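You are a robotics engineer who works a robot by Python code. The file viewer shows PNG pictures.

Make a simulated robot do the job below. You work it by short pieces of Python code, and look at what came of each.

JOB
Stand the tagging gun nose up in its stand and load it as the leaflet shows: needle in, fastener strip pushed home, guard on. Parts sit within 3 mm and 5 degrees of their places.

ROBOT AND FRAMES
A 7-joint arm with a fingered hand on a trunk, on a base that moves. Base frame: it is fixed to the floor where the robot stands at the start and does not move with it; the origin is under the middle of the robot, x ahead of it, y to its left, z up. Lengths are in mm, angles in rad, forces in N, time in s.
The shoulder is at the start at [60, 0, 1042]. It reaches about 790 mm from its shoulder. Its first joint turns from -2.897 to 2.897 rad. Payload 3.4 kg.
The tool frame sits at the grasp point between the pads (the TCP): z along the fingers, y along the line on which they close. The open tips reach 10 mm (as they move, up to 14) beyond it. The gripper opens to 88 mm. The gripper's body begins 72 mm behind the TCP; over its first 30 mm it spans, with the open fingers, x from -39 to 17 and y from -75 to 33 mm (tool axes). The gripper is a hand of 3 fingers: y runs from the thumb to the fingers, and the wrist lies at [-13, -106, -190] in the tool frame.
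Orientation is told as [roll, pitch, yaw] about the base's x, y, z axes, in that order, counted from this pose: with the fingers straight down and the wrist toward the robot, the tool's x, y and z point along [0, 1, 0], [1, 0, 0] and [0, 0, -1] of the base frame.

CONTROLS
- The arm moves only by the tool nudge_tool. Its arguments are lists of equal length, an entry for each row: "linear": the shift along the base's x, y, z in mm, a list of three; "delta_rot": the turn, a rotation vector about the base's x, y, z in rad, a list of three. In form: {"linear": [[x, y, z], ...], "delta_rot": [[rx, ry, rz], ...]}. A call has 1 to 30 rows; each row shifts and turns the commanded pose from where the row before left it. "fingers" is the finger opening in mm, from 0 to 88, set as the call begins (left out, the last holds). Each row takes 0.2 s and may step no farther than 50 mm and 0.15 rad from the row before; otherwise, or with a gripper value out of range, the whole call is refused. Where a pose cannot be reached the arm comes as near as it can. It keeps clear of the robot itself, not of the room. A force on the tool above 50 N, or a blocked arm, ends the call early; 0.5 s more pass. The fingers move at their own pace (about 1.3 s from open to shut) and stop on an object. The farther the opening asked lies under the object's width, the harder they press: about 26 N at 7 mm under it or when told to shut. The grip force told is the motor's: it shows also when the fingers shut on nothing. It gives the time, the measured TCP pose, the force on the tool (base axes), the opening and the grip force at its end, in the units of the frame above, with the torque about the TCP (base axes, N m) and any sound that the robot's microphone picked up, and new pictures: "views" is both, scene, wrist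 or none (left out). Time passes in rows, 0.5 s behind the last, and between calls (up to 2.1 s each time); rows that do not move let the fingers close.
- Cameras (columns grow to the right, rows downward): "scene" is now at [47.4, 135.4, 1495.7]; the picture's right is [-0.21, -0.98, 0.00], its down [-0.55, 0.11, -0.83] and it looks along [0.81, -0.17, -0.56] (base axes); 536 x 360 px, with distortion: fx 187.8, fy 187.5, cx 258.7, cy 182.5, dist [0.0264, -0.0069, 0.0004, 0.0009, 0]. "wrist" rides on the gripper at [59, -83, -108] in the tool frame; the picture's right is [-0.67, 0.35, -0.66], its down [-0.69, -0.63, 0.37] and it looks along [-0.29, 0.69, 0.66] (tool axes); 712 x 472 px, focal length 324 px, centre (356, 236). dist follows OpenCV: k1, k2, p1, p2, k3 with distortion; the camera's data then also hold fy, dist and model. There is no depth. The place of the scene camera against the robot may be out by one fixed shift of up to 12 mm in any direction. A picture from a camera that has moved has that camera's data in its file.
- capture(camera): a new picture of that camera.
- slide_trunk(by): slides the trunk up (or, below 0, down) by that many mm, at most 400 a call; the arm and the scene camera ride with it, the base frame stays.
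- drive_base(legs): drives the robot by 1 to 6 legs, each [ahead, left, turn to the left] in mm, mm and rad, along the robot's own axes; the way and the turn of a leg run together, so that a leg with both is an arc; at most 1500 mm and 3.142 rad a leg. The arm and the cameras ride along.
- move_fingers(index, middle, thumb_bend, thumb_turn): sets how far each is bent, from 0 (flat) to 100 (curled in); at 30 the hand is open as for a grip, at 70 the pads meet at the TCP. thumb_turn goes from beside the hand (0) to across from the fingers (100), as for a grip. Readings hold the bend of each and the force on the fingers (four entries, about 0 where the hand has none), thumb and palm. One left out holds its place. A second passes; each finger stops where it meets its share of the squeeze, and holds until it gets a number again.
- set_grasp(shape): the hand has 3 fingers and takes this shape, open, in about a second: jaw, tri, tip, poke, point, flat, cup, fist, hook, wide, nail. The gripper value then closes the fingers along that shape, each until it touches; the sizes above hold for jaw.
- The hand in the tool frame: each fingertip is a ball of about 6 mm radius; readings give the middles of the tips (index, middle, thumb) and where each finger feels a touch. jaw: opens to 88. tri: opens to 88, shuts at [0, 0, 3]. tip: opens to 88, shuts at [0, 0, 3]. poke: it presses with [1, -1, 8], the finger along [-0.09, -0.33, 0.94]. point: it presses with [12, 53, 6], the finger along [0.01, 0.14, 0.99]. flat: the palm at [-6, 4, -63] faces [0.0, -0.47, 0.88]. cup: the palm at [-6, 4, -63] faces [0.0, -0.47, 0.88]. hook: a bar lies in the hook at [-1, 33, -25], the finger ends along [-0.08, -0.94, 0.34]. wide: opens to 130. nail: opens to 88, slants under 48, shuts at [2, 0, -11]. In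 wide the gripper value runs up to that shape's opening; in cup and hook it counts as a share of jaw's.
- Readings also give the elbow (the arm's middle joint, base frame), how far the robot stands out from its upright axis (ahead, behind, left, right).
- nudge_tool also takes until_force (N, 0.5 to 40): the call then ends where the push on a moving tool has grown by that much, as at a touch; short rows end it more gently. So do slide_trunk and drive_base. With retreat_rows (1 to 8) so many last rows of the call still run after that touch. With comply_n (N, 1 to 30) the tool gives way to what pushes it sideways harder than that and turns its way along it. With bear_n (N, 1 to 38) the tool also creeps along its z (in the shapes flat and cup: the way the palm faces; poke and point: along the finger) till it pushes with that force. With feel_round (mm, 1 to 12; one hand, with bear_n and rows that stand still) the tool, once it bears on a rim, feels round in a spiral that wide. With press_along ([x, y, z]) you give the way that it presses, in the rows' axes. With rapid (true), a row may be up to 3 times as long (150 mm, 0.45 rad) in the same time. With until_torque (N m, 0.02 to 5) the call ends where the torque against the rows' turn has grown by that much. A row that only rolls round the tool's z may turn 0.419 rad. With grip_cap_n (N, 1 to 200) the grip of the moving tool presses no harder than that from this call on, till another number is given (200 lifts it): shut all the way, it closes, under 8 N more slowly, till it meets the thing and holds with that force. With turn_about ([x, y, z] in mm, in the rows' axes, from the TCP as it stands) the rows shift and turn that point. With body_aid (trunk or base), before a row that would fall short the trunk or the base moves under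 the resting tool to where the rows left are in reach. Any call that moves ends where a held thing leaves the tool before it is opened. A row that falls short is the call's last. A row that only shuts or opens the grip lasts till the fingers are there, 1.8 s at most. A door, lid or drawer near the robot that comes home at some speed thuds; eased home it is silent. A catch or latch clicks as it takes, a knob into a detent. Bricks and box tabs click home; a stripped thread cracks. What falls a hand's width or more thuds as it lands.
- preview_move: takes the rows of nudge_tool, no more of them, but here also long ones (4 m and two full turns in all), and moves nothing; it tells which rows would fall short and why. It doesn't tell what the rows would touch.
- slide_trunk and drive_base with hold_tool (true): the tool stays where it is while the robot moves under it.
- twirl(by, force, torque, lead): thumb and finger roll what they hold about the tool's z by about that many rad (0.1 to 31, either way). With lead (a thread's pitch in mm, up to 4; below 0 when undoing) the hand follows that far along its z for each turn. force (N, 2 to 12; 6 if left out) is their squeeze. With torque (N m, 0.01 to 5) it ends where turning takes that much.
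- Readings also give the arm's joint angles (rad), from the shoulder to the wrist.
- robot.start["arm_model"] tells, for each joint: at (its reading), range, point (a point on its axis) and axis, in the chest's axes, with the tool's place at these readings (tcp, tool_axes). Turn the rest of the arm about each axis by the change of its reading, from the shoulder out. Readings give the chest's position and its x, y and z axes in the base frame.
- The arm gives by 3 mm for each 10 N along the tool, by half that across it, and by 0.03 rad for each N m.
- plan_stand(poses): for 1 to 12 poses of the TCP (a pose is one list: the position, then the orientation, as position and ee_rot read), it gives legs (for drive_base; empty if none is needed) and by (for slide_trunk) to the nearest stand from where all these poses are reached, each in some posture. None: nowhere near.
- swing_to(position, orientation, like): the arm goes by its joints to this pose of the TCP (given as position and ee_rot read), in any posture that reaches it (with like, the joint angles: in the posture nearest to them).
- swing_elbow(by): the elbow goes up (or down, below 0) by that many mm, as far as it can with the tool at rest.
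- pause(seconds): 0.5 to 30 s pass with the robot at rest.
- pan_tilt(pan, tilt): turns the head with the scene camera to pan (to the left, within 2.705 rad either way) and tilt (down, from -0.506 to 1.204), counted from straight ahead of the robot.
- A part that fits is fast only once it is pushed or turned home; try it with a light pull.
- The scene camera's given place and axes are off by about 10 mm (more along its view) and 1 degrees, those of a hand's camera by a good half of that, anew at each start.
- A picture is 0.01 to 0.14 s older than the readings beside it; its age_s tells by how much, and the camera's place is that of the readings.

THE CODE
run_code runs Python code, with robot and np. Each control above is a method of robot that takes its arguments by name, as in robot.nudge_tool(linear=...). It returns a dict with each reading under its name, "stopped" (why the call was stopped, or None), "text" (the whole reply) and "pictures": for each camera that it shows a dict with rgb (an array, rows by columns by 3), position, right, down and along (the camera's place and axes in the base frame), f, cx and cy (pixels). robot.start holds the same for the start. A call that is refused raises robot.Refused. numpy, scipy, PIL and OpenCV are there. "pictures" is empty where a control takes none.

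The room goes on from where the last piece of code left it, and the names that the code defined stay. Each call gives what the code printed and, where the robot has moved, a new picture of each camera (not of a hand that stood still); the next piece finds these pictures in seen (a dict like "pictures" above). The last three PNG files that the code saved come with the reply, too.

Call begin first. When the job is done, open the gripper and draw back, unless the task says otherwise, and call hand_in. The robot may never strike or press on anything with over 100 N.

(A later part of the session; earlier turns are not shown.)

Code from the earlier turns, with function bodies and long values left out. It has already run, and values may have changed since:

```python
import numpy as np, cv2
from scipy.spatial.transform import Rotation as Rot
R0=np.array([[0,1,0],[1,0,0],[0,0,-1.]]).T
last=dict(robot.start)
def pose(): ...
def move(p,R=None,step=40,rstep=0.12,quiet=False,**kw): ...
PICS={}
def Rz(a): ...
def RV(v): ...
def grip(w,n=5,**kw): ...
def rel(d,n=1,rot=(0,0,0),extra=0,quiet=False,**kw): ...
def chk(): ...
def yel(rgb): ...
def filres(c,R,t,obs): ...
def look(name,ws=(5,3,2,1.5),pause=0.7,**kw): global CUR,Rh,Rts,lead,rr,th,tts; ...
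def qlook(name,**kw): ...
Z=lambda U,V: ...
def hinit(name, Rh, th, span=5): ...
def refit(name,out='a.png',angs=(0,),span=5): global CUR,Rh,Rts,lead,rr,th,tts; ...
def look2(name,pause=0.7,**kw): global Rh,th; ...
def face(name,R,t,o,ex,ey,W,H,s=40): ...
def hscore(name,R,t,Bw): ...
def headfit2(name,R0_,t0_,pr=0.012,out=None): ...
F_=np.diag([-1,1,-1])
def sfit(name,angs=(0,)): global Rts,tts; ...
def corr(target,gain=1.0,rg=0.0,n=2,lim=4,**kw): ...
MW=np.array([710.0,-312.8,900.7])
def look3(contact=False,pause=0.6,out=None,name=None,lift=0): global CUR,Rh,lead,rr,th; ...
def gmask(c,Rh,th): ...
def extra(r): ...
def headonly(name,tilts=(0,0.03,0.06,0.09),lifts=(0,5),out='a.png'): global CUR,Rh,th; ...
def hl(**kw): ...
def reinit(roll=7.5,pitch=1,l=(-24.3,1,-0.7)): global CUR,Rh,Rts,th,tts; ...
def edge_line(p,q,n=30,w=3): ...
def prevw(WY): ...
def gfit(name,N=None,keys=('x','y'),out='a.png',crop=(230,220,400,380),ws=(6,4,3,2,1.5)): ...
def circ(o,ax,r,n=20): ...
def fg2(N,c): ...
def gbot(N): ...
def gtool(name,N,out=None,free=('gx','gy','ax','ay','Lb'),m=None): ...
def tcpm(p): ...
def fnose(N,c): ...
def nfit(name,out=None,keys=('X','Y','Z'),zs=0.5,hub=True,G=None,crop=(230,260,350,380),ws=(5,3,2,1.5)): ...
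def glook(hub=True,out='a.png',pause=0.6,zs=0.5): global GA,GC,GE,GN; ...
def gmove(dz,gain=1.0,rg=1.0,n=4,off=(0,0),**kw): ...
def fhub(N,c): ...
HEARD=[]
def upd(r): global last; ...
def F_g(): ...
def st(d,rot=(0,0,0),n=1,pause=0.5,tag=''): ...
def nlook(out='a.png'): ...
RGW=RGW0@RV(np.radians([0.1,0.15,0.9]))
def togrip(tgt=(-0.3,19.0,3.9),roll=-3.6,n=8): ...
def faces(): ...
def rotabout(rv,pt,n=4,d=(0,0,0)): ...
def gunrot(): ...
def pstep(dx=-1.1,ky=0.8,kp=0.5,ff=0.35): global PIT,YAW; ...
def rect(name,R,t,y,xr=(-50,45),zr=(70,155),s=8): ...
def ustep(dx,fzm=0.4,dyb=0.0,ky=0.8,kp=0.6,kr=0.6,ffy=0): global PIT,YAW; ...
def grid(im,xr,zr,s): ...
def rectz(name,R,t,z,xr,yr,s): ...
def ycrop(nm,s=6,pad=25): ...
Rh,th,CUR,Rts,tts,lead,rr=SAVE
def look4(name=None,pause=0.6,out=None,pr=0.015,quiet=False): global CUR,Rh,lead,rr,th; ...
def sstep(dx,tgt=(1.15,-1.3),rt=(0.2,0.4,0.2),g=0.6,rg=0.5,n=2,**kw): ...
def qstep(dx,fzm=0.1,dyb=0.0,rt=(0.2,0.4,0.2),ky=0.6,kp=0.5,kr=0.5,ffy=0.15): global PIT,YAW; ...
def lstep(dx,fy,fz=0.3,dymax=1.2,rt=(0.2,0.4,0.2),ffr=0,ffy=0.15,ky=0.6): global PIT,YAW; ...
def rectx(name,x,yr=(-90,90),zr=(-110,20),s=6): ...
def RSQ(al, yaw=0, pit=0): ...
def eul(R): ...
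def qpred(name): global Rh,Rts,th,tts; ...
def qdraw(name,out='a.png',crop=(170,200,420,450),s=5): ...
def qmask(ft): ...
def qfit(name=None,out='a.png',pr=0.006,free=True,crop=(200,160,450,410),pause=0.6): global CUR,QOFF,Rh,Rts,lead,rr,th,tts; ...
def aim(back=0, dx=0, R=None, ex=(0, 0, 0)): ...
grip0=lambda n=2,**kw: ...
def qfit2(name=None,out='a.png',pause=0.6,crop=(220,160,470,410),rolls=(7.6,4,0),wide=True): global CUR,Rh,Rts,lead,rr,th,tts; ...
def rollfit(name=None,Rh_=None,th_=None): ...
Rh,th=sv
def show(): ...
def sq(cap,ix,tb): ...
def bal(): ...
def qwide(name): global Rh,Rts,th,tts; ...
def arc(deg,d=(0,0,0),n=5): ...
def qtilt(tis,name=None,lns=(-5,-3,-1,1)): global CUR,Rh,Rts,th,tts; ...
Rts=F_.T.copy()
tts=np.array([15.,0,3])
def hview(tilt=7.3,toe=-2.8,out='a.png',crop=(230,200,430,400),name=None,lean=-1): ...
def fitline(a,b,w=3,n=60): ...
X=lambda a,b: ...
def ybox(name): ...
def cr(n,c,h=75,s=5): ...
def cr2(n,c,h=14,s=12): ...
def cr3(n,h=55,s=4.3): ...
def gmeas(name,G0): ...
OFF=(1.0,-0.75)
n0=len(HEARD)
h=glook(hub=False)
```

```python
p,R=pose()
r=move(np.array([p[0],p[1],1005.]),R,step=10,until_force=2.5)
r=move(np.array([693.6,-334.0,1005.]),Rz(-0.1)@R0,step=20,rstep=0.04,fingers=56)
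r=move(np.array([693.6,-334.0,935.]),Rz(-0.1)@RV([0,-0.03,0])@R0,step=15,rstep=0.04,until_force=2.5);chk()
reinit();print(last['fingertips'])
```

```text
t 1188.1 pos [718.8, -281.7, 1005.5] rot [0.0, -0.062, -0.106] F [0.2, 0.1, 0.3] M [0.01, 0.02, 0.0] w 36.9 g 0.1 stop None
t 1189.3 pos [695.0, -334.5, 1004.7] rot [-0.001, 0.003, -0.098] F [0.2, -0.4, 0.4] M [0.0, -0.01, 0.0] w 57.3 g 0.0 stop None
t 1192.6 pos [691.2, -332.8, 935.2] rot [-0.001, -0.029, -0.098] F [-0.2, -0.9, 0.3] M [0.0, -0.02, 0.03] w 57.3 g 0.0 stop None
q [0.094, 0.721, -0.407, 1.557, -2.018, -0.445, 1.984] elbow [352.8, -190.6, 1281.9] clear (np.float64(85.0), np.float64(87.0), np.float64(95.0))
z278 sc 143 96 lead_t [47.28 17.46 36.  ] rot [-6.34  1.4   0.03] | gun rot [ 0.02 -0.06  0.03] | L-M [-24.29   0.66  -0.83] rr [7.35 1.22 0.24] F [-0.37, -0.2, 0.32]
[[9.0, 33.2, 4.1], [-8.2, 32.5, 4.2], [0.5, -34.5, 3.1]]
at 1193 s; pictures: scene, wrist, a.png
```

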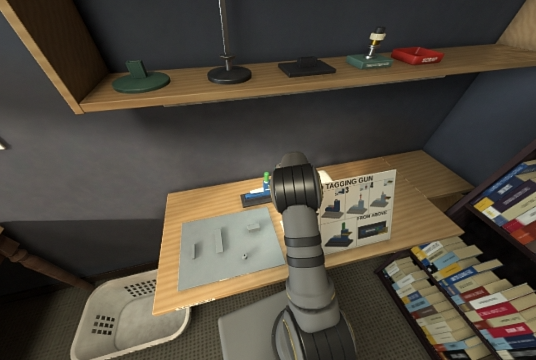

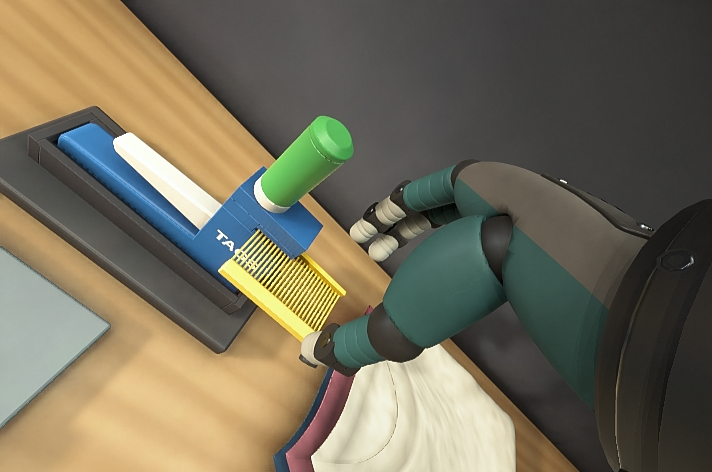

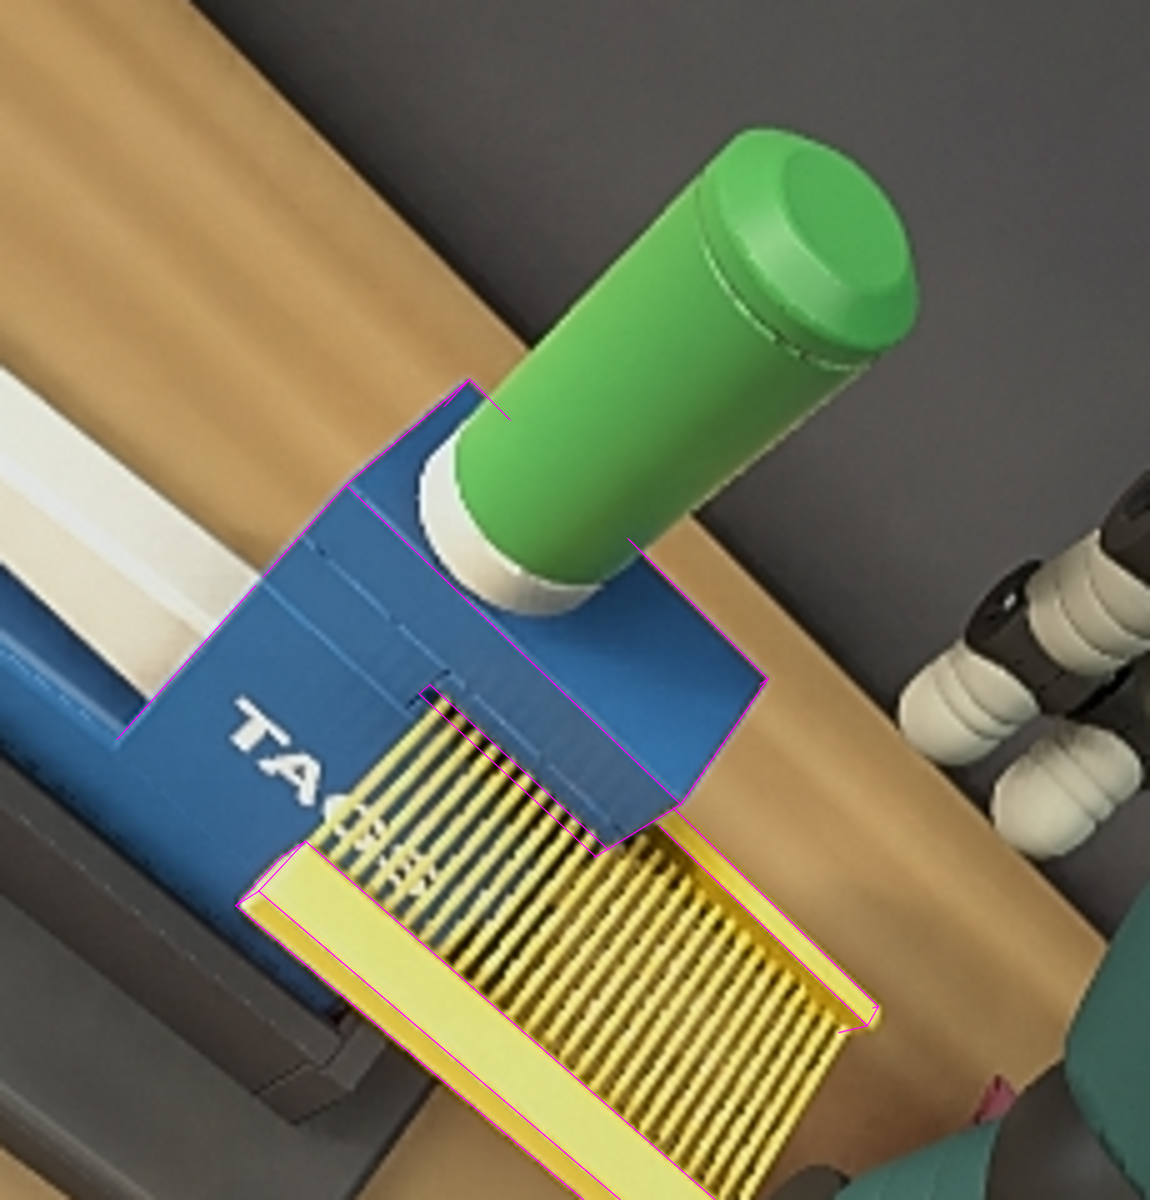

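```python
togrip(tgt=(-0.3,19.0,12),roll=-3.6)
Rts_old=Rts.copy();reinit();faces()
togrip(tgt=(-0.3,19.0,4.2),roll=-3.6,n=4)
reinit();faces();print(last['fingertips'])
```

```text
move [  0.25   1.   -25.91] 2.7436259658982878
t 1195.7 pos [692.6, -332.5, 909.8] rot [0.002, -0.074, -0.099] F [-0.4, 1.1, 0.1] M [0.01, -0.03, 0.01] w 57.3 g 0.0 stop None
q [0.201, 0.742, -0.262, 1.599, -1.826, -0.342, 1.733] elbow [357.5, -205.4, 1274.5] clear (np.float64(58.0), np.float64(63.0), np.float64(103.0))
z279 sc 153 99 lead_t [46.02 17.36 11.77] rot [-3.81  0.65  0.11] | gun rot [-0.02 -0.01  0.05] | L-M [-24.13   1.05  -0.97] rr [7.43 0.81 0.09] F [-0.21, 0.08, 0.31]
    faces [-0.48 18.75 12.21] [ -0.4  -18.57  14.69] [0.0, 0.1, 0.1, 0.0, 0.0, 0.1] None
move [ 0.31 -0.18 -8.07] 0.2057102485453841
t 1197.7 pos [693.7, -331.6, 902.1] rot [0.003, -0.083, -0.099] F [-0.1, 0.1, 0.0] M [0.0, 0.01, 0.0] w 57.3 g 0.0 stop None
q [0.229, 0.756, -0.223, 1.602, -1.766, -0.318, 1.658] elbow [356.7, -209.9, 1273.7] clear (np.float64(51.0), np.float64(59.0), np.float64(107.0))
z280 sc 127 91 lead_t [45.76 17.08  4.15] rot [-3.43  0.69  0.13] | gun rot [-0.    0.02  0.05] | L-M [-24.06   0.98  -0.83] rr [7.56 0.77 0.07] F [-0.06, 0.2, -0.11]
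    faces [-0.74 18.44  4.62] [ -0.64 -18.89   6.86] [0.0, 0.0, 0.0, 0.1, 0.1, 0.0] None
[[9.0, 33.2, 4.1], [-8.2, 32.5, 4.2], [0.5, -34.5, 3.1]]
at 1199 s; pictures: scene, wrist, a.png
```

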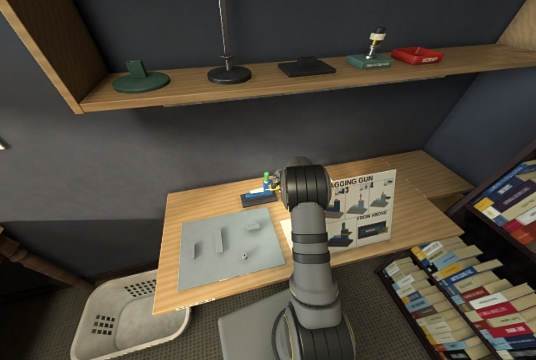

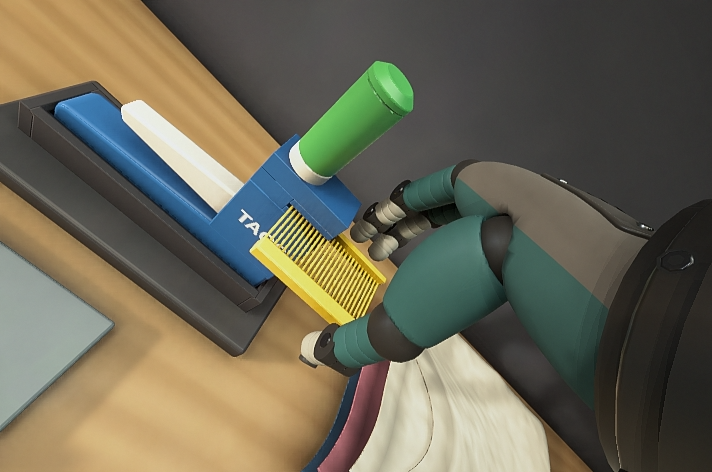

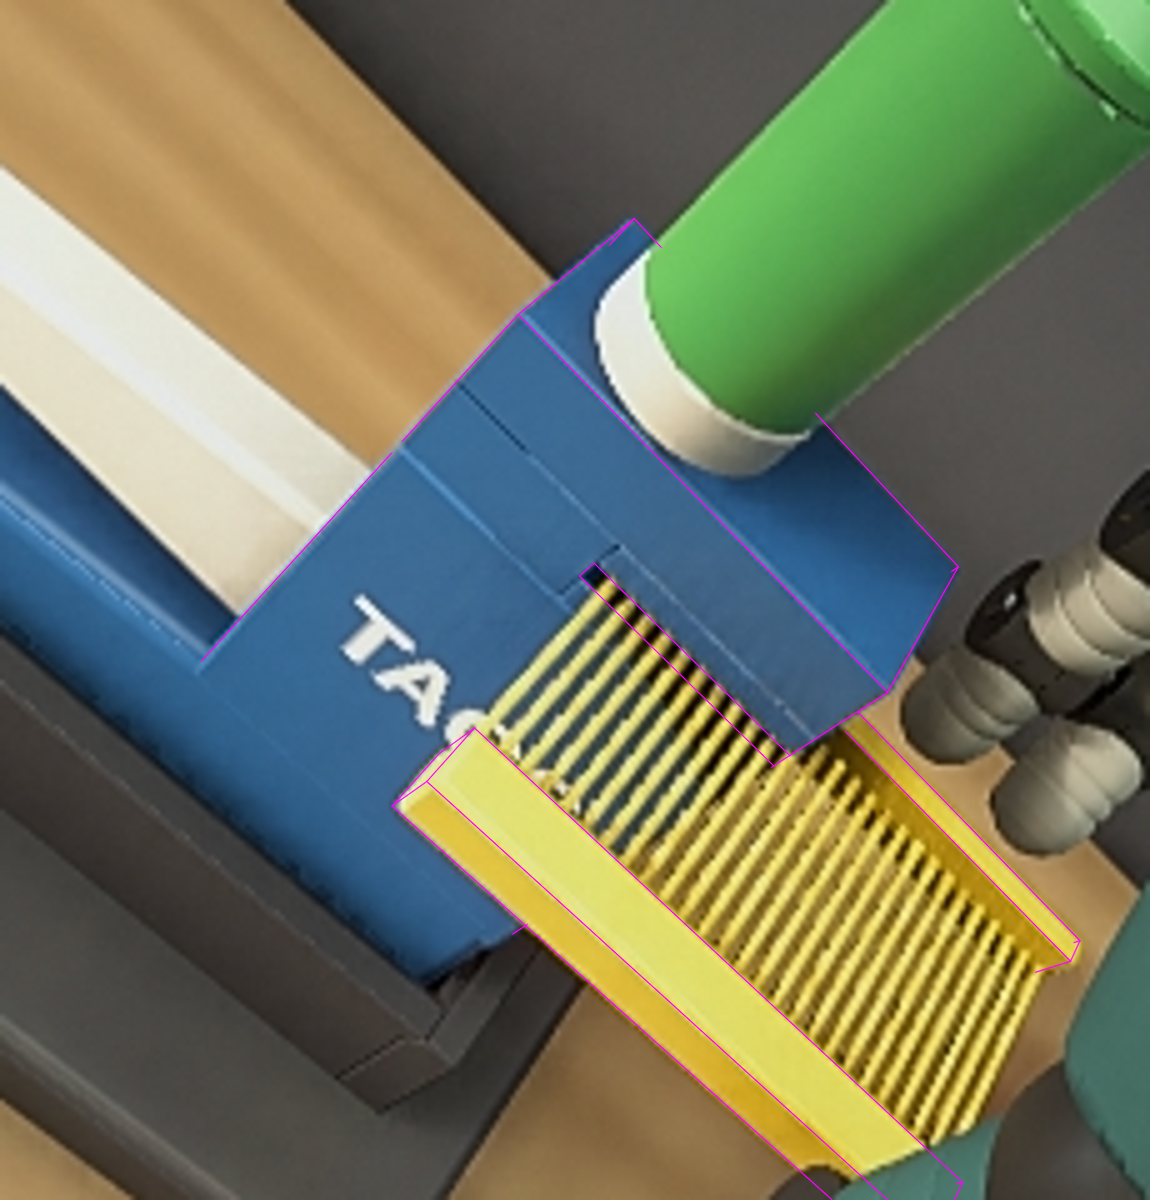

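```python
rel(RGW@[0.3,-0.4,-0.7],n=1,quiet=True)
grip(20,12,grip_cap_n=7);look4();faces();chk()
```

```text
z281 sc 93 109 srot [ 1.15 -0.21  2.17] | gun [-1.06 -0.05 -0.  ] | L-M [-24.49   2.03  -1.07] rr [ 4.03  0.03 -1.94] Fg [ 0.02 -0.2   0.03]
    faces [-0.01 16.83  2.98] [  1.41 -20.53   2.23] [3.5, 3.5, 0.0, 0.0, 7.2, 0.1] [[8.5, 17.4, 2.9], [-7.2, 15.6, 2.6], [0.3, -21.7, 2.9]]
q [0.234, 0.754, -0.218, 1.606, -1.759, -0.316, 1.646] elbow [356.1, -212.9, 1272.8] clear (np.float64(50.0), np.float64(58.0), np.float64(106.0))
at 1203 s; pictures: scene, wrist
```

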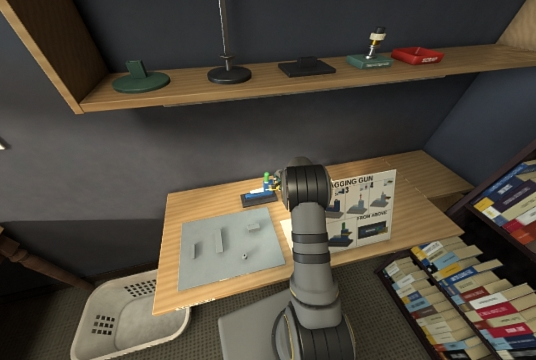

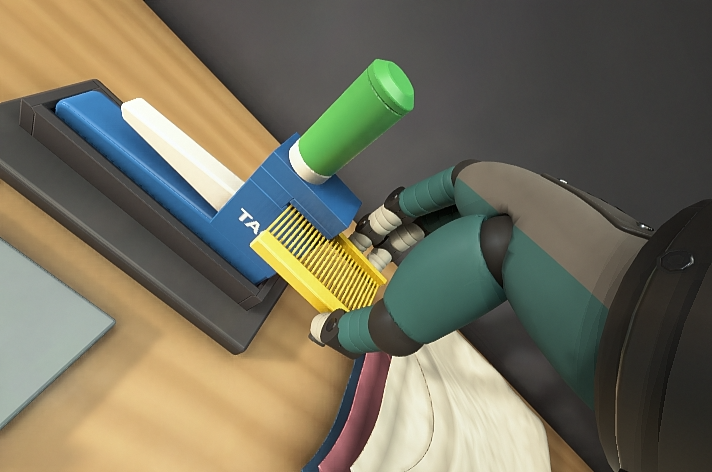

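```python
reinit();faces()
```

```text
z282 sc 94 94 lead_t [46.56 17.11  2.95] rot [ 0.94 -0.09  2.09] | gun rot [-0.   -0.    0.02] | L-M [-24.53   1.83  -0.78] rr [ 3.19  0.07 -1.89] F [0.12, 0.04, -0.28]
    faces [ 0.03 16.86  2.88] [  1.4  -20.51   2.27] [3.5, 3.6, 0.1, 0.0, 7.2, 0.0] [[7.1, 17.1, 2.6], [-6.3, 15.2, 3.0], [-0.4, -20.6, 3.3]]
at 1204 s; pictures: scene, wrist, a.png
```

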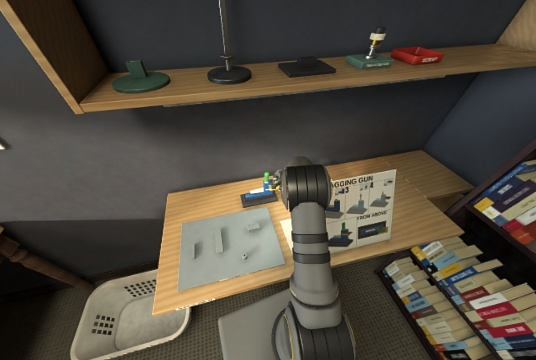

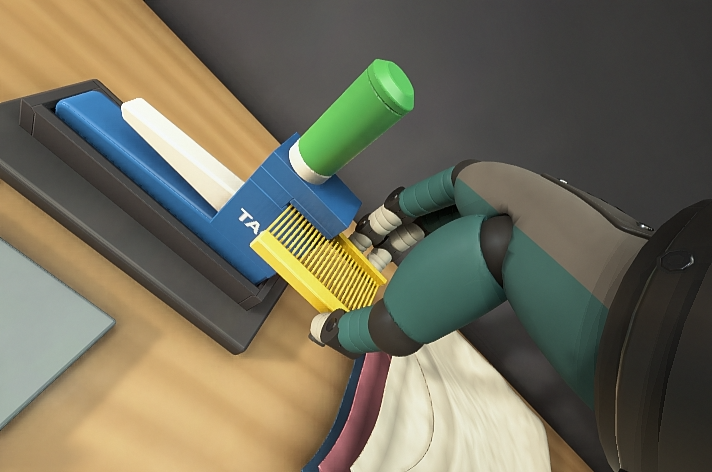

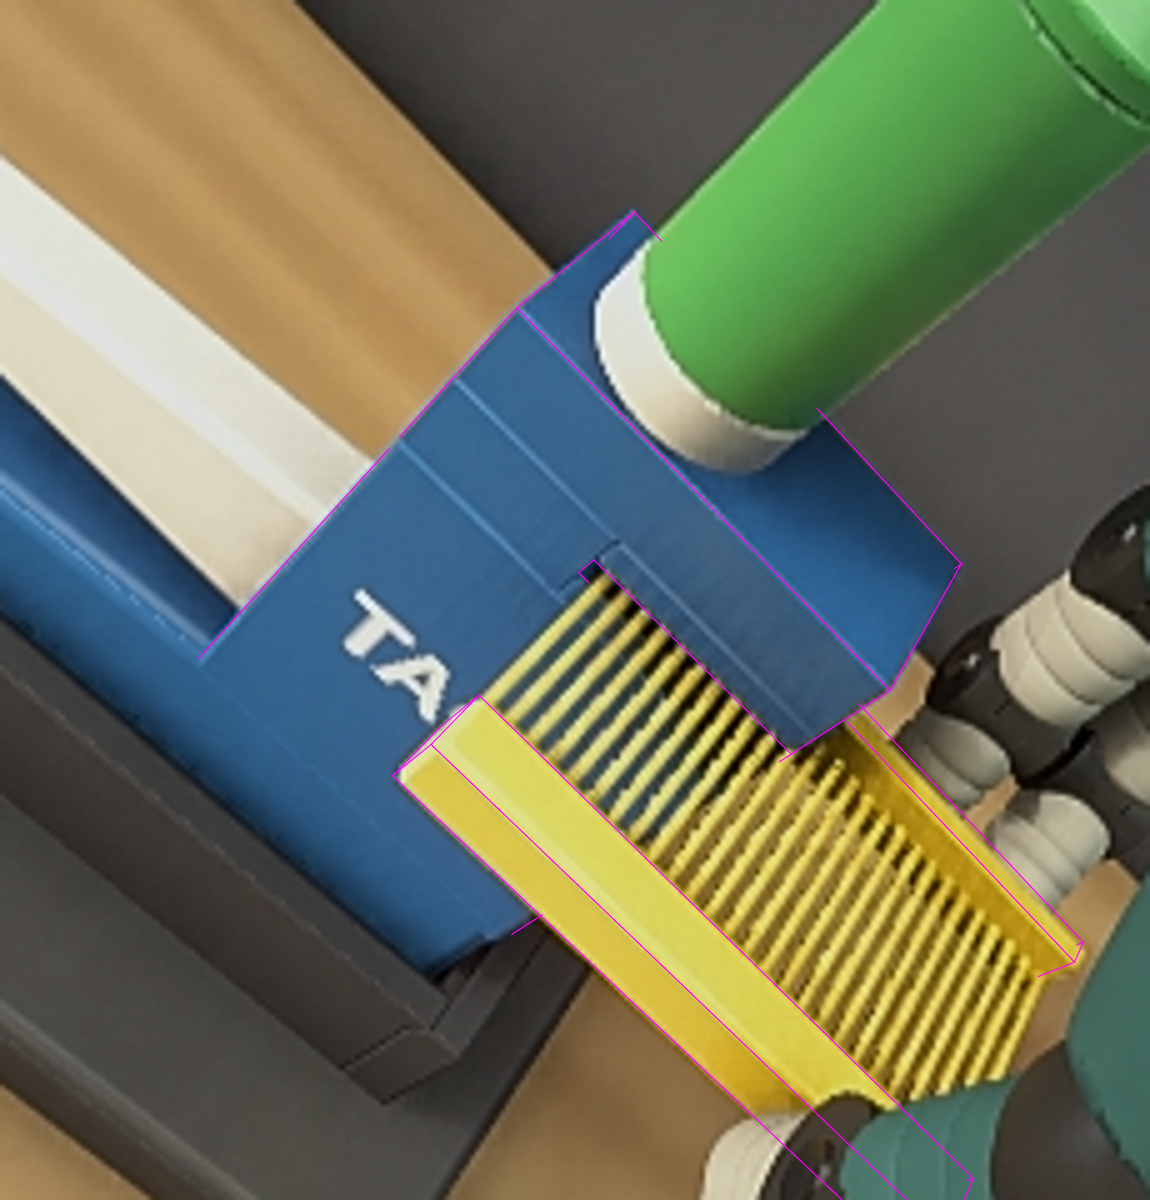

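```python
keep=(Rts.copy(),tts.copy(),Rh.copy(),th.copy(),CUR,lead.copy(),rr.copy())
for k in ('z104','z106','z108','z110','z112','z114','z116','z118','z120','z122','z123','z126','z130'):
    look4(name=k,quiet=True);print(k,'srot',Rot.from_matrix(Rts@F_).as_rotvec()*57.3,'L-M',lead,'rr',rr,'gun',gunrot(),'faces',tts+Rts@[15.5,18.7,0],tts+Rts@[15.5,-18.7,0],'tips',np.array(PICS[k]['read']['fingertips'])[:,[0,2]].ravel())
Rts,tts,Rh,th,CUR,lead,rr=keep
```

```text
z104 srot [-2.11 -0.64  1.01] L-M [-25.42   0.59   0.52] rr [ 6.06 -1.09 -1.75] gun [ 0.05 -0.1   0.53] faces [ 0.73 16.06  0.58] [  1.39 -21.3    1.96] tips [ 7.1  2.9 -7.3  3.2  0.4  1.5]
z106 srot [-2.38  0.33 -0.55] L-M [-24.72   0.43  -1.44] rr [ 1.23 -0.09  0.21] gun [ 0.17 -0.02  0.28] faces [-0.05 17.64  3.05] [ -0.4  -19.73   4.61] tips [ 8.   3.3 -8.3  3.  -0.2  2. ]
z108 srot [-2.07  0.9  -0.01] L-M [-24.66   0.39  -1.72] rr [0.62 0.56 0.17] gun [ 0.59 -0.08  0.12] faces [-0.61 17.57  3.09] [ -0.61 -19.81   4.44] tips [ 8.   3.3 -8.3  3.  -0.3  1.9]
z110 srot [-1.76  1.88  0.23] L-M [-24.63   0.34  -1.24] rr [0.82 1.29 0.37] gun [ 0.24 -0.06  0.25] faces [-1.32 17.64  3.35] [ -1.14 -19.74   4.49] tips [ 7.   3.2 -8.3  3.  -0.9  2.2]
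z112 srot [-1.78  2.2   0.43] L-M [-24.58   0.56  -1.51] rr [0.95 0.95 0.33] gun [0.19 0.08 0.16] faces [-1.8  17.75  3.38] [ -1.5  -19.64   4.53] tips [ 7.   3.2 -8.3  3.  -0.9  2.2]
z114 srot [-2.22  3.46  0.54] L-M [-24.69   0.39  -0.99] rr [0.96 1.5  0.13] gun [ 0.4  -0.01  0.43] faces [-2.29 17.67  2.98] [ -1.9  -19.7    4.42] tips [ 5.5  2.9 -8.3  3.  -0.9  2.2]
z116 srot [-2.57  5.22  1.43] L-M [-24.73   0.67  -0.77] rr [ 1.61  1.67 -0.51] gun [0.07 0.16 1.19] faces [-2.81 17.19  2.48] [ -1.8  -20.16   4.12] tips [ 5.5  2.9 -8.4  3.  -0.8  2.4]
z118 srot [-2.49  5.67  3.06] L-M [-24.52   0.39  -0.78] rr [ 1.74  1.26 -0.6 ] gun [ 0.1  -0.04  1.11] faces [-4.27 17.13  2.76] [ -2.2  -20.18   4.28] tips [ 5.5  2.9 -8.4  3.  -0.8  2.4]
z120 srot [-2.71  5.79  3.9 ] L-M [-24.5   -0.02  -0.39] rr [ 1.78  1.28 -0.75] gun [ 0.13 -0.15  1.19] faces [-5.47 16.71  2.56] [ -2.84 -20.57   4.19] tips [ 5.5  3.1 -8.8  2.5 -2.4  3.1]
z122 srot [-3.14  5.37  5.04] L-M [-24.48  -0.06  -0.39] rr [ 1.87  1.41 -0.06] gun [ 0.64 -0.63  0.56] faces [-6.07 16.69  2.48] [ -2.69 -20.51   4.37] tips [ 4.7  2.8 -9.4  3.3 -2.4  3.1]
z123 srot [-3.31  5.9   4.67] L-M [-24.59   0.    -0.09] rr [ 2.29  1.77 -0.12] gun [ 0.35 -0.46  0.94] faces [-6.34 16.43  2.21] [ -3.19 -20.79   4.2 ] tips [ 4.7  2.8 -9.4  3.3 -2.4  3.1]
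z126 srot [-3.55  5.45  5.06] L-M [-24.55  -0.28  -0.44] rr [0.36 1.63 0.66] gun [ 0.49 -0.8   0.35] faces [-5.75 16.57  2.6 ] [ -2.35 -20.61   4.75] tips [ 6.1  2.9 -9.4  3.3 -1.1  3.7]
z130 srot [-2.83  5.98  3.08] L-M [-24.43   0.42  -0.78] rr [ 0.54  1.51 -1.23] gun [-0.23 -0.52  0.82] faces [-3.44 16.63  2.87] [ -1.34 -20.67   4.61] tips [ 7.7  3.4 -7.3  2.8  0.1  3.6]
at 1204 s; pictures: none, as the robot has not moved
```

```python
rotabout(RGW@np.radians([-2.4,0,1.0]),[0,17,3],n=3);look4();faces()
grip(20,4,grip_cap_n=13);look4();faces()
grip(20,4,grip_cap_n=21);look4(out='a.png');faces();chk()
```

```text
z283 sc 100 114 srot [1.44 0.5  2.46] | gun [-0.75 -0.24 -0.14] | L-M [-23.7    1.55  -1.24] rr [ 0.63  0.48 -1.24] Fg [ 0.11 -0.04 -0.1 ]
    faces [-0.48 16.92  2.94] [  1.12 -20.43   1.99] [3.9, 3.4, 0.0, 0.0, 7.3, 0.0] [[6.7, 17.0, 3.3], [-7.5, 15.9, 2.9], [0.1, -21.1, 2.7]]
z284 sc 94 115 srot [1.63 0.98 0.87] | gun [-0.71 -0.22 -0.2 ] | L-M [-23.85   0.95  -0.75] rr [0.4  0.91 0.42] Fg [-0.02  0.35  0.17]
    faces [-0.27 17.47  2.93] [  0.29 -19.91   1.86] [6.6, 7.2, 0.1, 0.0, 13.6, 0.0] [[7.5, 16.5, 2.9], [-8.7, 16.9, 4.4], [-0.8, -19.7, 2.7]]
z285 sc 97 112 srot [0.98 1.01 2.56] | gun [-0.91 -0.26 -0.29] | L-M [-23.96   1.52  -0.39] rr [ 1.24  1.01 -1.17] Fg [ 0.19  0.01 -0.36]
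    faces [-0.23 17.05  2.59] [  1.44 -20.31   1.94] [9.8, 10.5, 0.0, 0.0, 20.1, 0.1] [[6.9, 17.2, 4.0], [-7.0, 15.8, 3.0], [0.2, -20.8, 3.1]]
q [0.162, 0.78, -0.316, 1.559, -1.902, -0.386, 1.826] elbow [360.5, -199.3, 1269.2] clear (np.float64(59.0), np.float64(68.0), np.float64(107.0))
at 1209 s; pictures: scene, wrist, a.png
```

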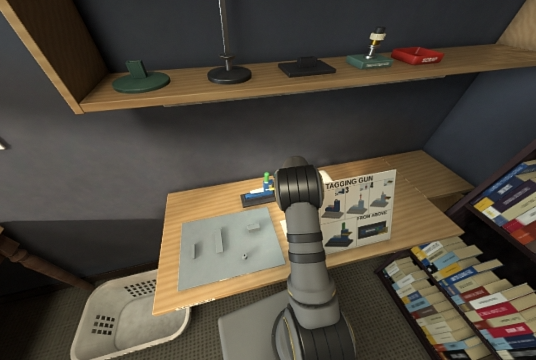

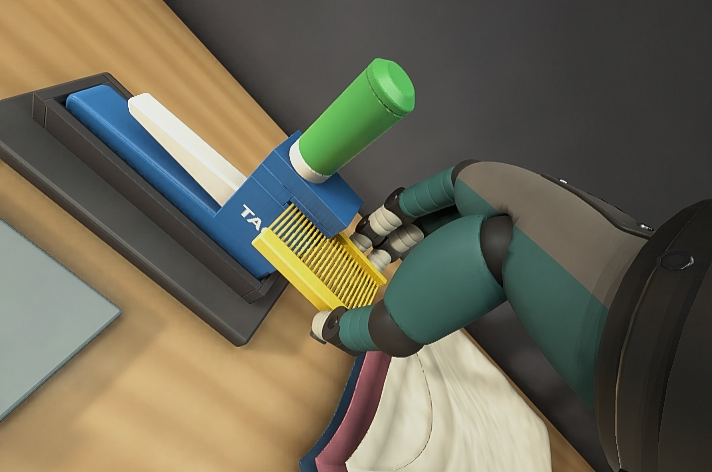

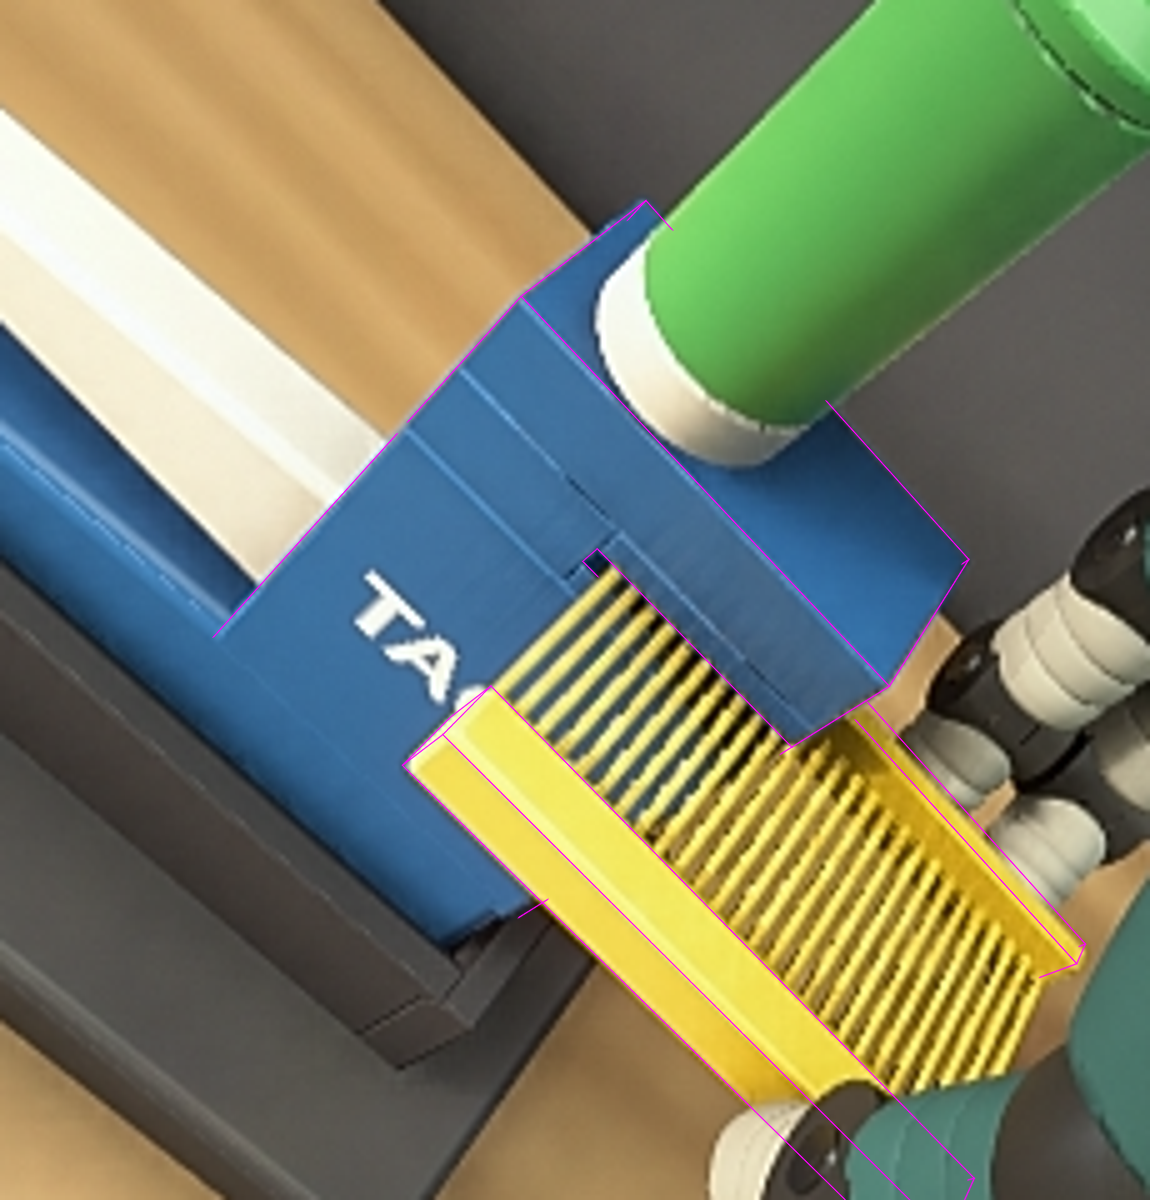

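```python
grip(20,4,grip_cap_n=27);look4();faces()
YAW=PIT=0;LOG=[]
def xstep(dx,fzm=0.6,rt=(0.0,0.5,0.0),ky=0.5,kp=0.35,kr=0.5,ffy=0.3,ffp=0.3,dr=0,dyb=0):
    global YAW,PIT
    F=F_g();Fn=F[0]-dx*1.0
    fzt=max(0.1,(64*Fn-130)/156+fzm)
    dz=-np.clip((fzt-F[2])/1.8,-1.0,0.9)
    dy=np.clip(F[1]*0.35,-0.4,0.4)+dyb
    load=F[0]>1.0
    yaw=np.clip(-(rr[2]-rt[2])*ky-ffy*dx*load,-1.0,1.0);pit=np.clip(-(rr[1]-rt[1])*kp+ffp*dx*load,-0.7,0.7);rol=np.clip(-(rr[0]-rt[0])*kr,-0.8,0.8)+dr
    if PIT+pit<-(1.5+0.3*max(Fn,0)): pit=max(pit,0)
    if YAW+yaw>2.5+0.35*max(Fn,0): yaw=min(yaw,0)
    YAW+=yaw;PIT+=pit;n0=len(HEARD)
    rotabout(RGW@np.radians([rol,pit,yaw]),[0,17,3],n=2,d=(dx,dy,dz));look4()
    fi=tts+Rts@[15.5,18.7,0];fo=tts+Rts@[15.5,-18.7,0];ft=np.array(last['fingertips'])
    print('     faces',fi,fo,'tips x',ft[:,0],'z',ft[:,2],'ff',np.array(last['finger forces'])[[0,1,4]],'YAW %.1f PIT %.1f'%(YAW,PIT),'p',(np.array(last['position'])-MW)@RGW,'M',np.array(last['moment'])@RGW)
    return len(HEARD)==n0 and min(fi[2],fo[2])>0.7 and gunrot()[1]>-1.6
for i in range(9):
    ok=xstep(-1.0)
    if not ok or F_g()[0]>8: break
print(ok);chk()
```

```text
z286 sc 95 114 srot [1.18 0.72 0.36] | gun [-0.42 -0.27 -0.23] | L-M [-24.44   0.81  -0.96] rr [0.56 0.69 0.96] Fg [-0.18  0.13  0.12]
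    faces [ 0.31 17.13  2.87] [  0.54 -20.26   2.1 ] [11.1, 11.8, 0.0, 0.0, 22.9, 0.0] [[7.6, 17.2, 2.7], [-7.2, 16.5, 3.4], [0.0, -21.2, 3.6]]
z287 sc 96 112 srot [1.27 0.47 0.67] | gun [-0.48 -0.15 -0.2 ] | L-M [-24.55   1.02  -1.03] rr [0.69 0.37 0.15] Fg [-0.02 -0.1  -0.25]
     faces [ 0.11 17.14  2.78] [  0.54 -20.25   1.94] tips x [ 8.  -8.2  0.1] z [2.7 3.8 1.7] ff [11.1 11.7 22.8] YAW -0.5 PIT -0.1 p [ 21.74 -15.84   1.61] M [ 0.02  0.01 -0.01]
z288 sc 92 101 srot [1.03 0.55 1.19] | gun [ 0.27 -0.11 -0.04] | L-M [-24.84   1.19  -0.32] rr [-0.38  0.47 -0.58] Fg [1.07 0.07 0.32]
     faces [ 0.09 17.18  2.77] [  0.86 -20.21   2.1 ] tips x [ 8.  -7.7  0.1] z [2.7 2.7 1.7] ff [11.6 11.4 22.7] YAW -0.6 PIT -0.0 p [ 21.33 -15.77   2.51] M [ 0.02 -0.04 -0.01]
z289 sc 92 110 srot [0.83 1.43 1.9 ] | gun [-1.1  -0.76 -0.66] | L-M [-24.78   1.13  -0.72] rr [ 1.69  1.92 -0.37] Fg [ 1.54  0.15 -0.11]
     faces [-0.06 17.1   2.64] [  1.17 -20.28   2.09] tips x [ 8.  -7.   0.1] z [2.7 2.4 1.7] ff [12.7 11.5 23.8] YAW 0.0 PIT -0.3 p [ 19.07 -14.3    1.79] M [ 0.    0.05 -0.  ]
z290 sc 99 99 srot [1.08 2.61 2.08] | gun [ 0.04 -0.47  0.02] | L-M [-24.7    0.97  -0.83] rr [-0.78  2.03 -0.63] Fg [ 3.78 -0.15  1.03]
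     faces [-0.41 17.02  2.72] [  0.94 -20.35   1.98] tips x [ 8.  -7.   0.1] z [2.7 2.4 1.7] ff [12.6 11.2 23.7] YAW 0.5 PIT -1.0 p [ 19.55 -14.07   0.28] M [ 0.01  0.05 -0.04]
z291 sc 90 98 srot [0.73 3.34 2.31] | gun [ 0.57 -0.78  0.02] | L-M [-24.72   1.03  -0.53] rr [-0.2   2.18 -0.51] Fg [3.66 0.91 0.97]
     faces [-0.49 16.93  2.43] [  1.   -20.44   1.91] tips x [ 8.  -6.9  0.1] z [2.7 3.4 1.7] ff [12.9 11.2 23.6] YAW 1.1 PIT -1.7 p [ 18.8  -15.63   1.8 ] M [-0.01  0.04 -0.06]
z292 sc 96 94 srot [0.56 4.23 2.56] | gun [-0.65 -0.5  -0.71] | L-M [-24.79   0.58  -0.27] rr [1.13 2.36 0.56] Fg [5.27 0.32 1.84]
     faces [-0.75 16.9   2.3 ] [  0.91 -20.46   1.88] tips x [ 8.  -6.9  0.1] z [2.7 3.4 1.7] ff [13.2 11.1 23.8] YAW 1.7 PIT -2.4 p [ 19.77 -13.33   0.78] M [ 0.07  0.02 -0.1 ]
z293 sc 96 96 srot [0.31 5.3  2.41] | gun [ 0.08 -0.62  0.39] | L-M [-24.81   0.9   -0.12] rr [ 0.16  2.6  -0.29] Fg [5.85 0.44 2.15]
     faces [-0.81 16.88  2.19] [  0.75 -20.49   1.92] tips x [ 8.  -6.9  0.1] z [2.7 3.4 1.7] ff [12.9 11.3 24.1] YAW 1.7 PIT -3.1 p [ 18.93 -12.92   0.57] M [ 0.02  0.03 -0.08]
z294 sc 97 93 srot [0.02 5.4  3.15] | gun [ 0.11 -0.51  0.18] | L-M [-24.76   1.06  -0.15] rr [ 0.08  2.6  -0.31] Fg [7.7  0.66 3.43]
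     faces [-1.32 16.78  1.95] [  0.74 -20.56   1.84] tips x [ 8.  -7.4  0.1] z [2.7 3.5 1.7] ff [13.6 11.  24.2] YAW 2.2 PIT -3.1 p [ 19.15 -14.1    0.78] M [ 0.01  0.03 -0.17]
z295 sc 93 105 srot [0.04 6.13 3.08] | gun [-1.75 -0.54  0.08] | L-M [-24.83   1.25  -0.47] rr [ 1.99  2.68 -0.26] Fg [8.66 0.57 3.59]
     faces [-1.34 16.88  2.07] [  0.67 -20.46   1.94] tips x [ 8.  -7.4  0.1] z [2.7 3.5 1.7] ff [13.6 11.2 24.1] YAW 2.6 PIT -3.8 p [ 19.01 -13.72   0.58] M [ 0.08  0.04 -0.16]
True
q [0.098, 0.789, -0.363, 1.552, -1.962, -0.363, 1.862] elbow [365.4, -189.7, 1267.2] clear (np.float64(63.0), np.float64(74.0), np.float64(113.0))
at 1223 s; pictures: scene, wrist
```

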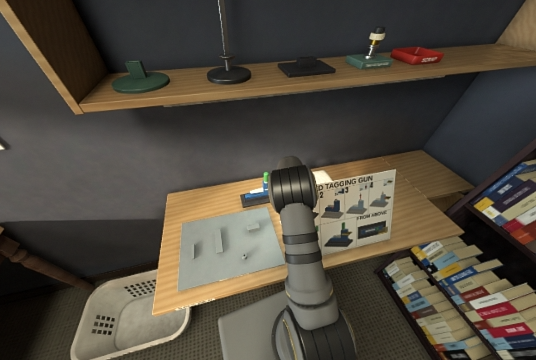

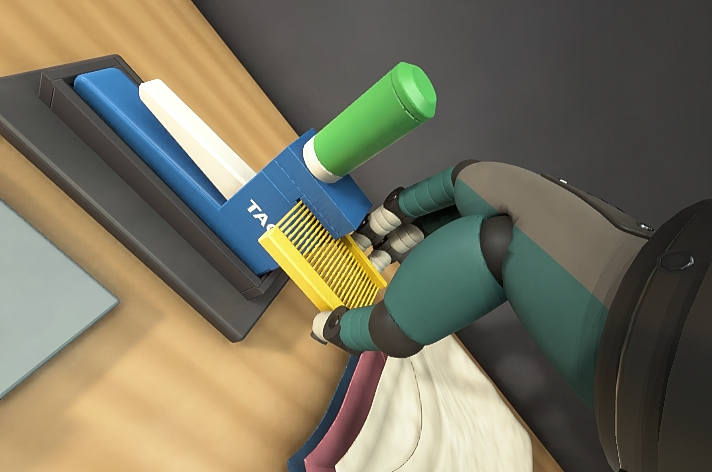

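```python
for i in range(8):
    ok=xstep(-1.0,kp=0,ffp=0,kr=0.25,ky=0.4)
    if not ok or F_g()[0]>15: break
print(ok);chk();look4(out='a.png')
```

```text
z296 sc 95 92 srot [0.01 6.04 3.47] | gun [-0.08 -0.71  0.39] | L-M [-24.78   0.87  -0.08] rr [-0.14  2.62 -0.31] Fg [9.65 0.24 3.65]
     faces [-1.62 16.77  2.  ] [  0.64 -20.56   1.88] tips x [ 8.  -7.4  0.7] z [2.7 3.5 3.4] ff [13.8 11.1 24.6] YAW 3.0 PIT -3.8 p [ 17.37 -13.38   0.47] M [ 0.07  0.03 -0.17]
z297 sc 95 101 srot [-0.06  5.95  4.07] | gun [-1.8  -1.12 -0.03] | L-M [-24.78   1.22  -0.49] rr [ 1.55  2.71 -0.07] Fg [11.04  1.06  5.13]
     faces [-2.1  16.69  1.94] [  0.55 -20.61   1.84] tips x [ 7.  -7.4  0.7] z [3.3 3.5 3.4] ff [14.2 11.2 24.8] YAW 3.4 PIT -3.8 p [ 17.56 -14.26   1.48] M [ 0.09  0.02 -0.21]
z298 sc 94 105 srot [-0.23  5.85  3.56] | gun [-1.75 -1.23  0.19] | L-M [-24.78   1.12  -0.35] rr [1.78 2.85 0.22] Fg [10.7   0.78  4.59]
     faces [-2.27 16.73  1.81] [  0.06 -20.59   1.84] tips x [ 7.  -7.5  0. ] z [3.3 3.5 2.2] ff [13.5 12.6 25.6] YAW 3.8 PIT -3.8 p [ 17.45 -12.24   2.86] M [ 0.08  0.03 -0.22]
z299 sc 93 92 srot [-0.21  5.84  3.76] | gun [ 0.11 -1.26  0.36] | L-M [-24.74   1.    -0.22] rr [-0.66  2.72  0.06] Fg [11.8   0.54  4.9 ]
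     faces [-2.5  16.69  1.8 ] [ -0.05 -20.62   1.81] tips x [ 7.  -7.5  0. ] z [3.3 3.5 2.2] ff [13.8 12.4 25.6] YAW 4.0 PIT -3.8 p [ 17.16 -12.37   3.16] M [ 0.09  0.01 -0.26]
z300 sc 99 84 srot [-0.51  5.36  4.26] | gun [-0.15 -1.38  0.26] | L-M [-24.74   1.15  -0.26] rr [-0.17  2.82  0.12] Fg [11.11  0.16  4.98]
     faces [-3.28 16.53  1.61] [ -0.49 -20.77   1.81] tips x [ 7.  -8.3 -1.4] z [3.3 3.4 3.1] ff [12.7 11.4 24. ] YAW 4.3 PIT -3.8 p [ 14.85 -13.41   3.27] M [ 0.08 -0.01 -0.2 ]
z301 sc 93 86 srot [-1.01  5.79  4.43] | gun [-0.18 -1.4   0.53] | L-M [-26.63   0.75   0.04] rr [0.62 2.91 0.04] Fg [12.29 -0.48  5.02]
     faces [-2.02 16.48  1.31] [  0.9  -20.8    1.82] tips x [ 5.6 -6.8 -0.4] z [3.6 2.5 2.6] ff [11.1 11.2 23.1] YAW 4.5 PIT -3.8 p [ 14.18 -12.69   2.26] M [ 0.1  -0.01 -0.18]
z302 sc 95 86 srot [-1.19  5.63  4.67] | gun [-0.31 -1.72  0.49] | L-M [-26.58   1.15  -0.09] rr [0.97 3.31 0.25] Fg [12.76 -0.75  5.21]
     faces [-2.61 16.42  1.2 ] [  0.47 -20.85   1.82] tips x [ 5.6 -6.8 -0.4] z [3.6 2.5 2.6] ff [11.5 11.2 23.5] YAW 4.8 PIT -3.8 p [ 13.95 -12.42   1.76] M [ 0.1  -0.   -0.18]
False
q [0.082, 0.801, -0.386, 1.524, -1.998, -0.41, 1.88] elbow [370.4, -188.6, 1263.0] clear (np.float64(67.0), np.float64(78.0), np.float64(110.0))
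z303 sc 94 73 srot [-1.11  5.51  4.8 ] | gun [-0.08 -1.68  0.52] | L-M [-26.48   0.17   0.63] rr [0.68 3.14 0.09] Fg [13.18 -0.57  5.41]
at 1234 s; pictures: scene, wrist, a.png
```

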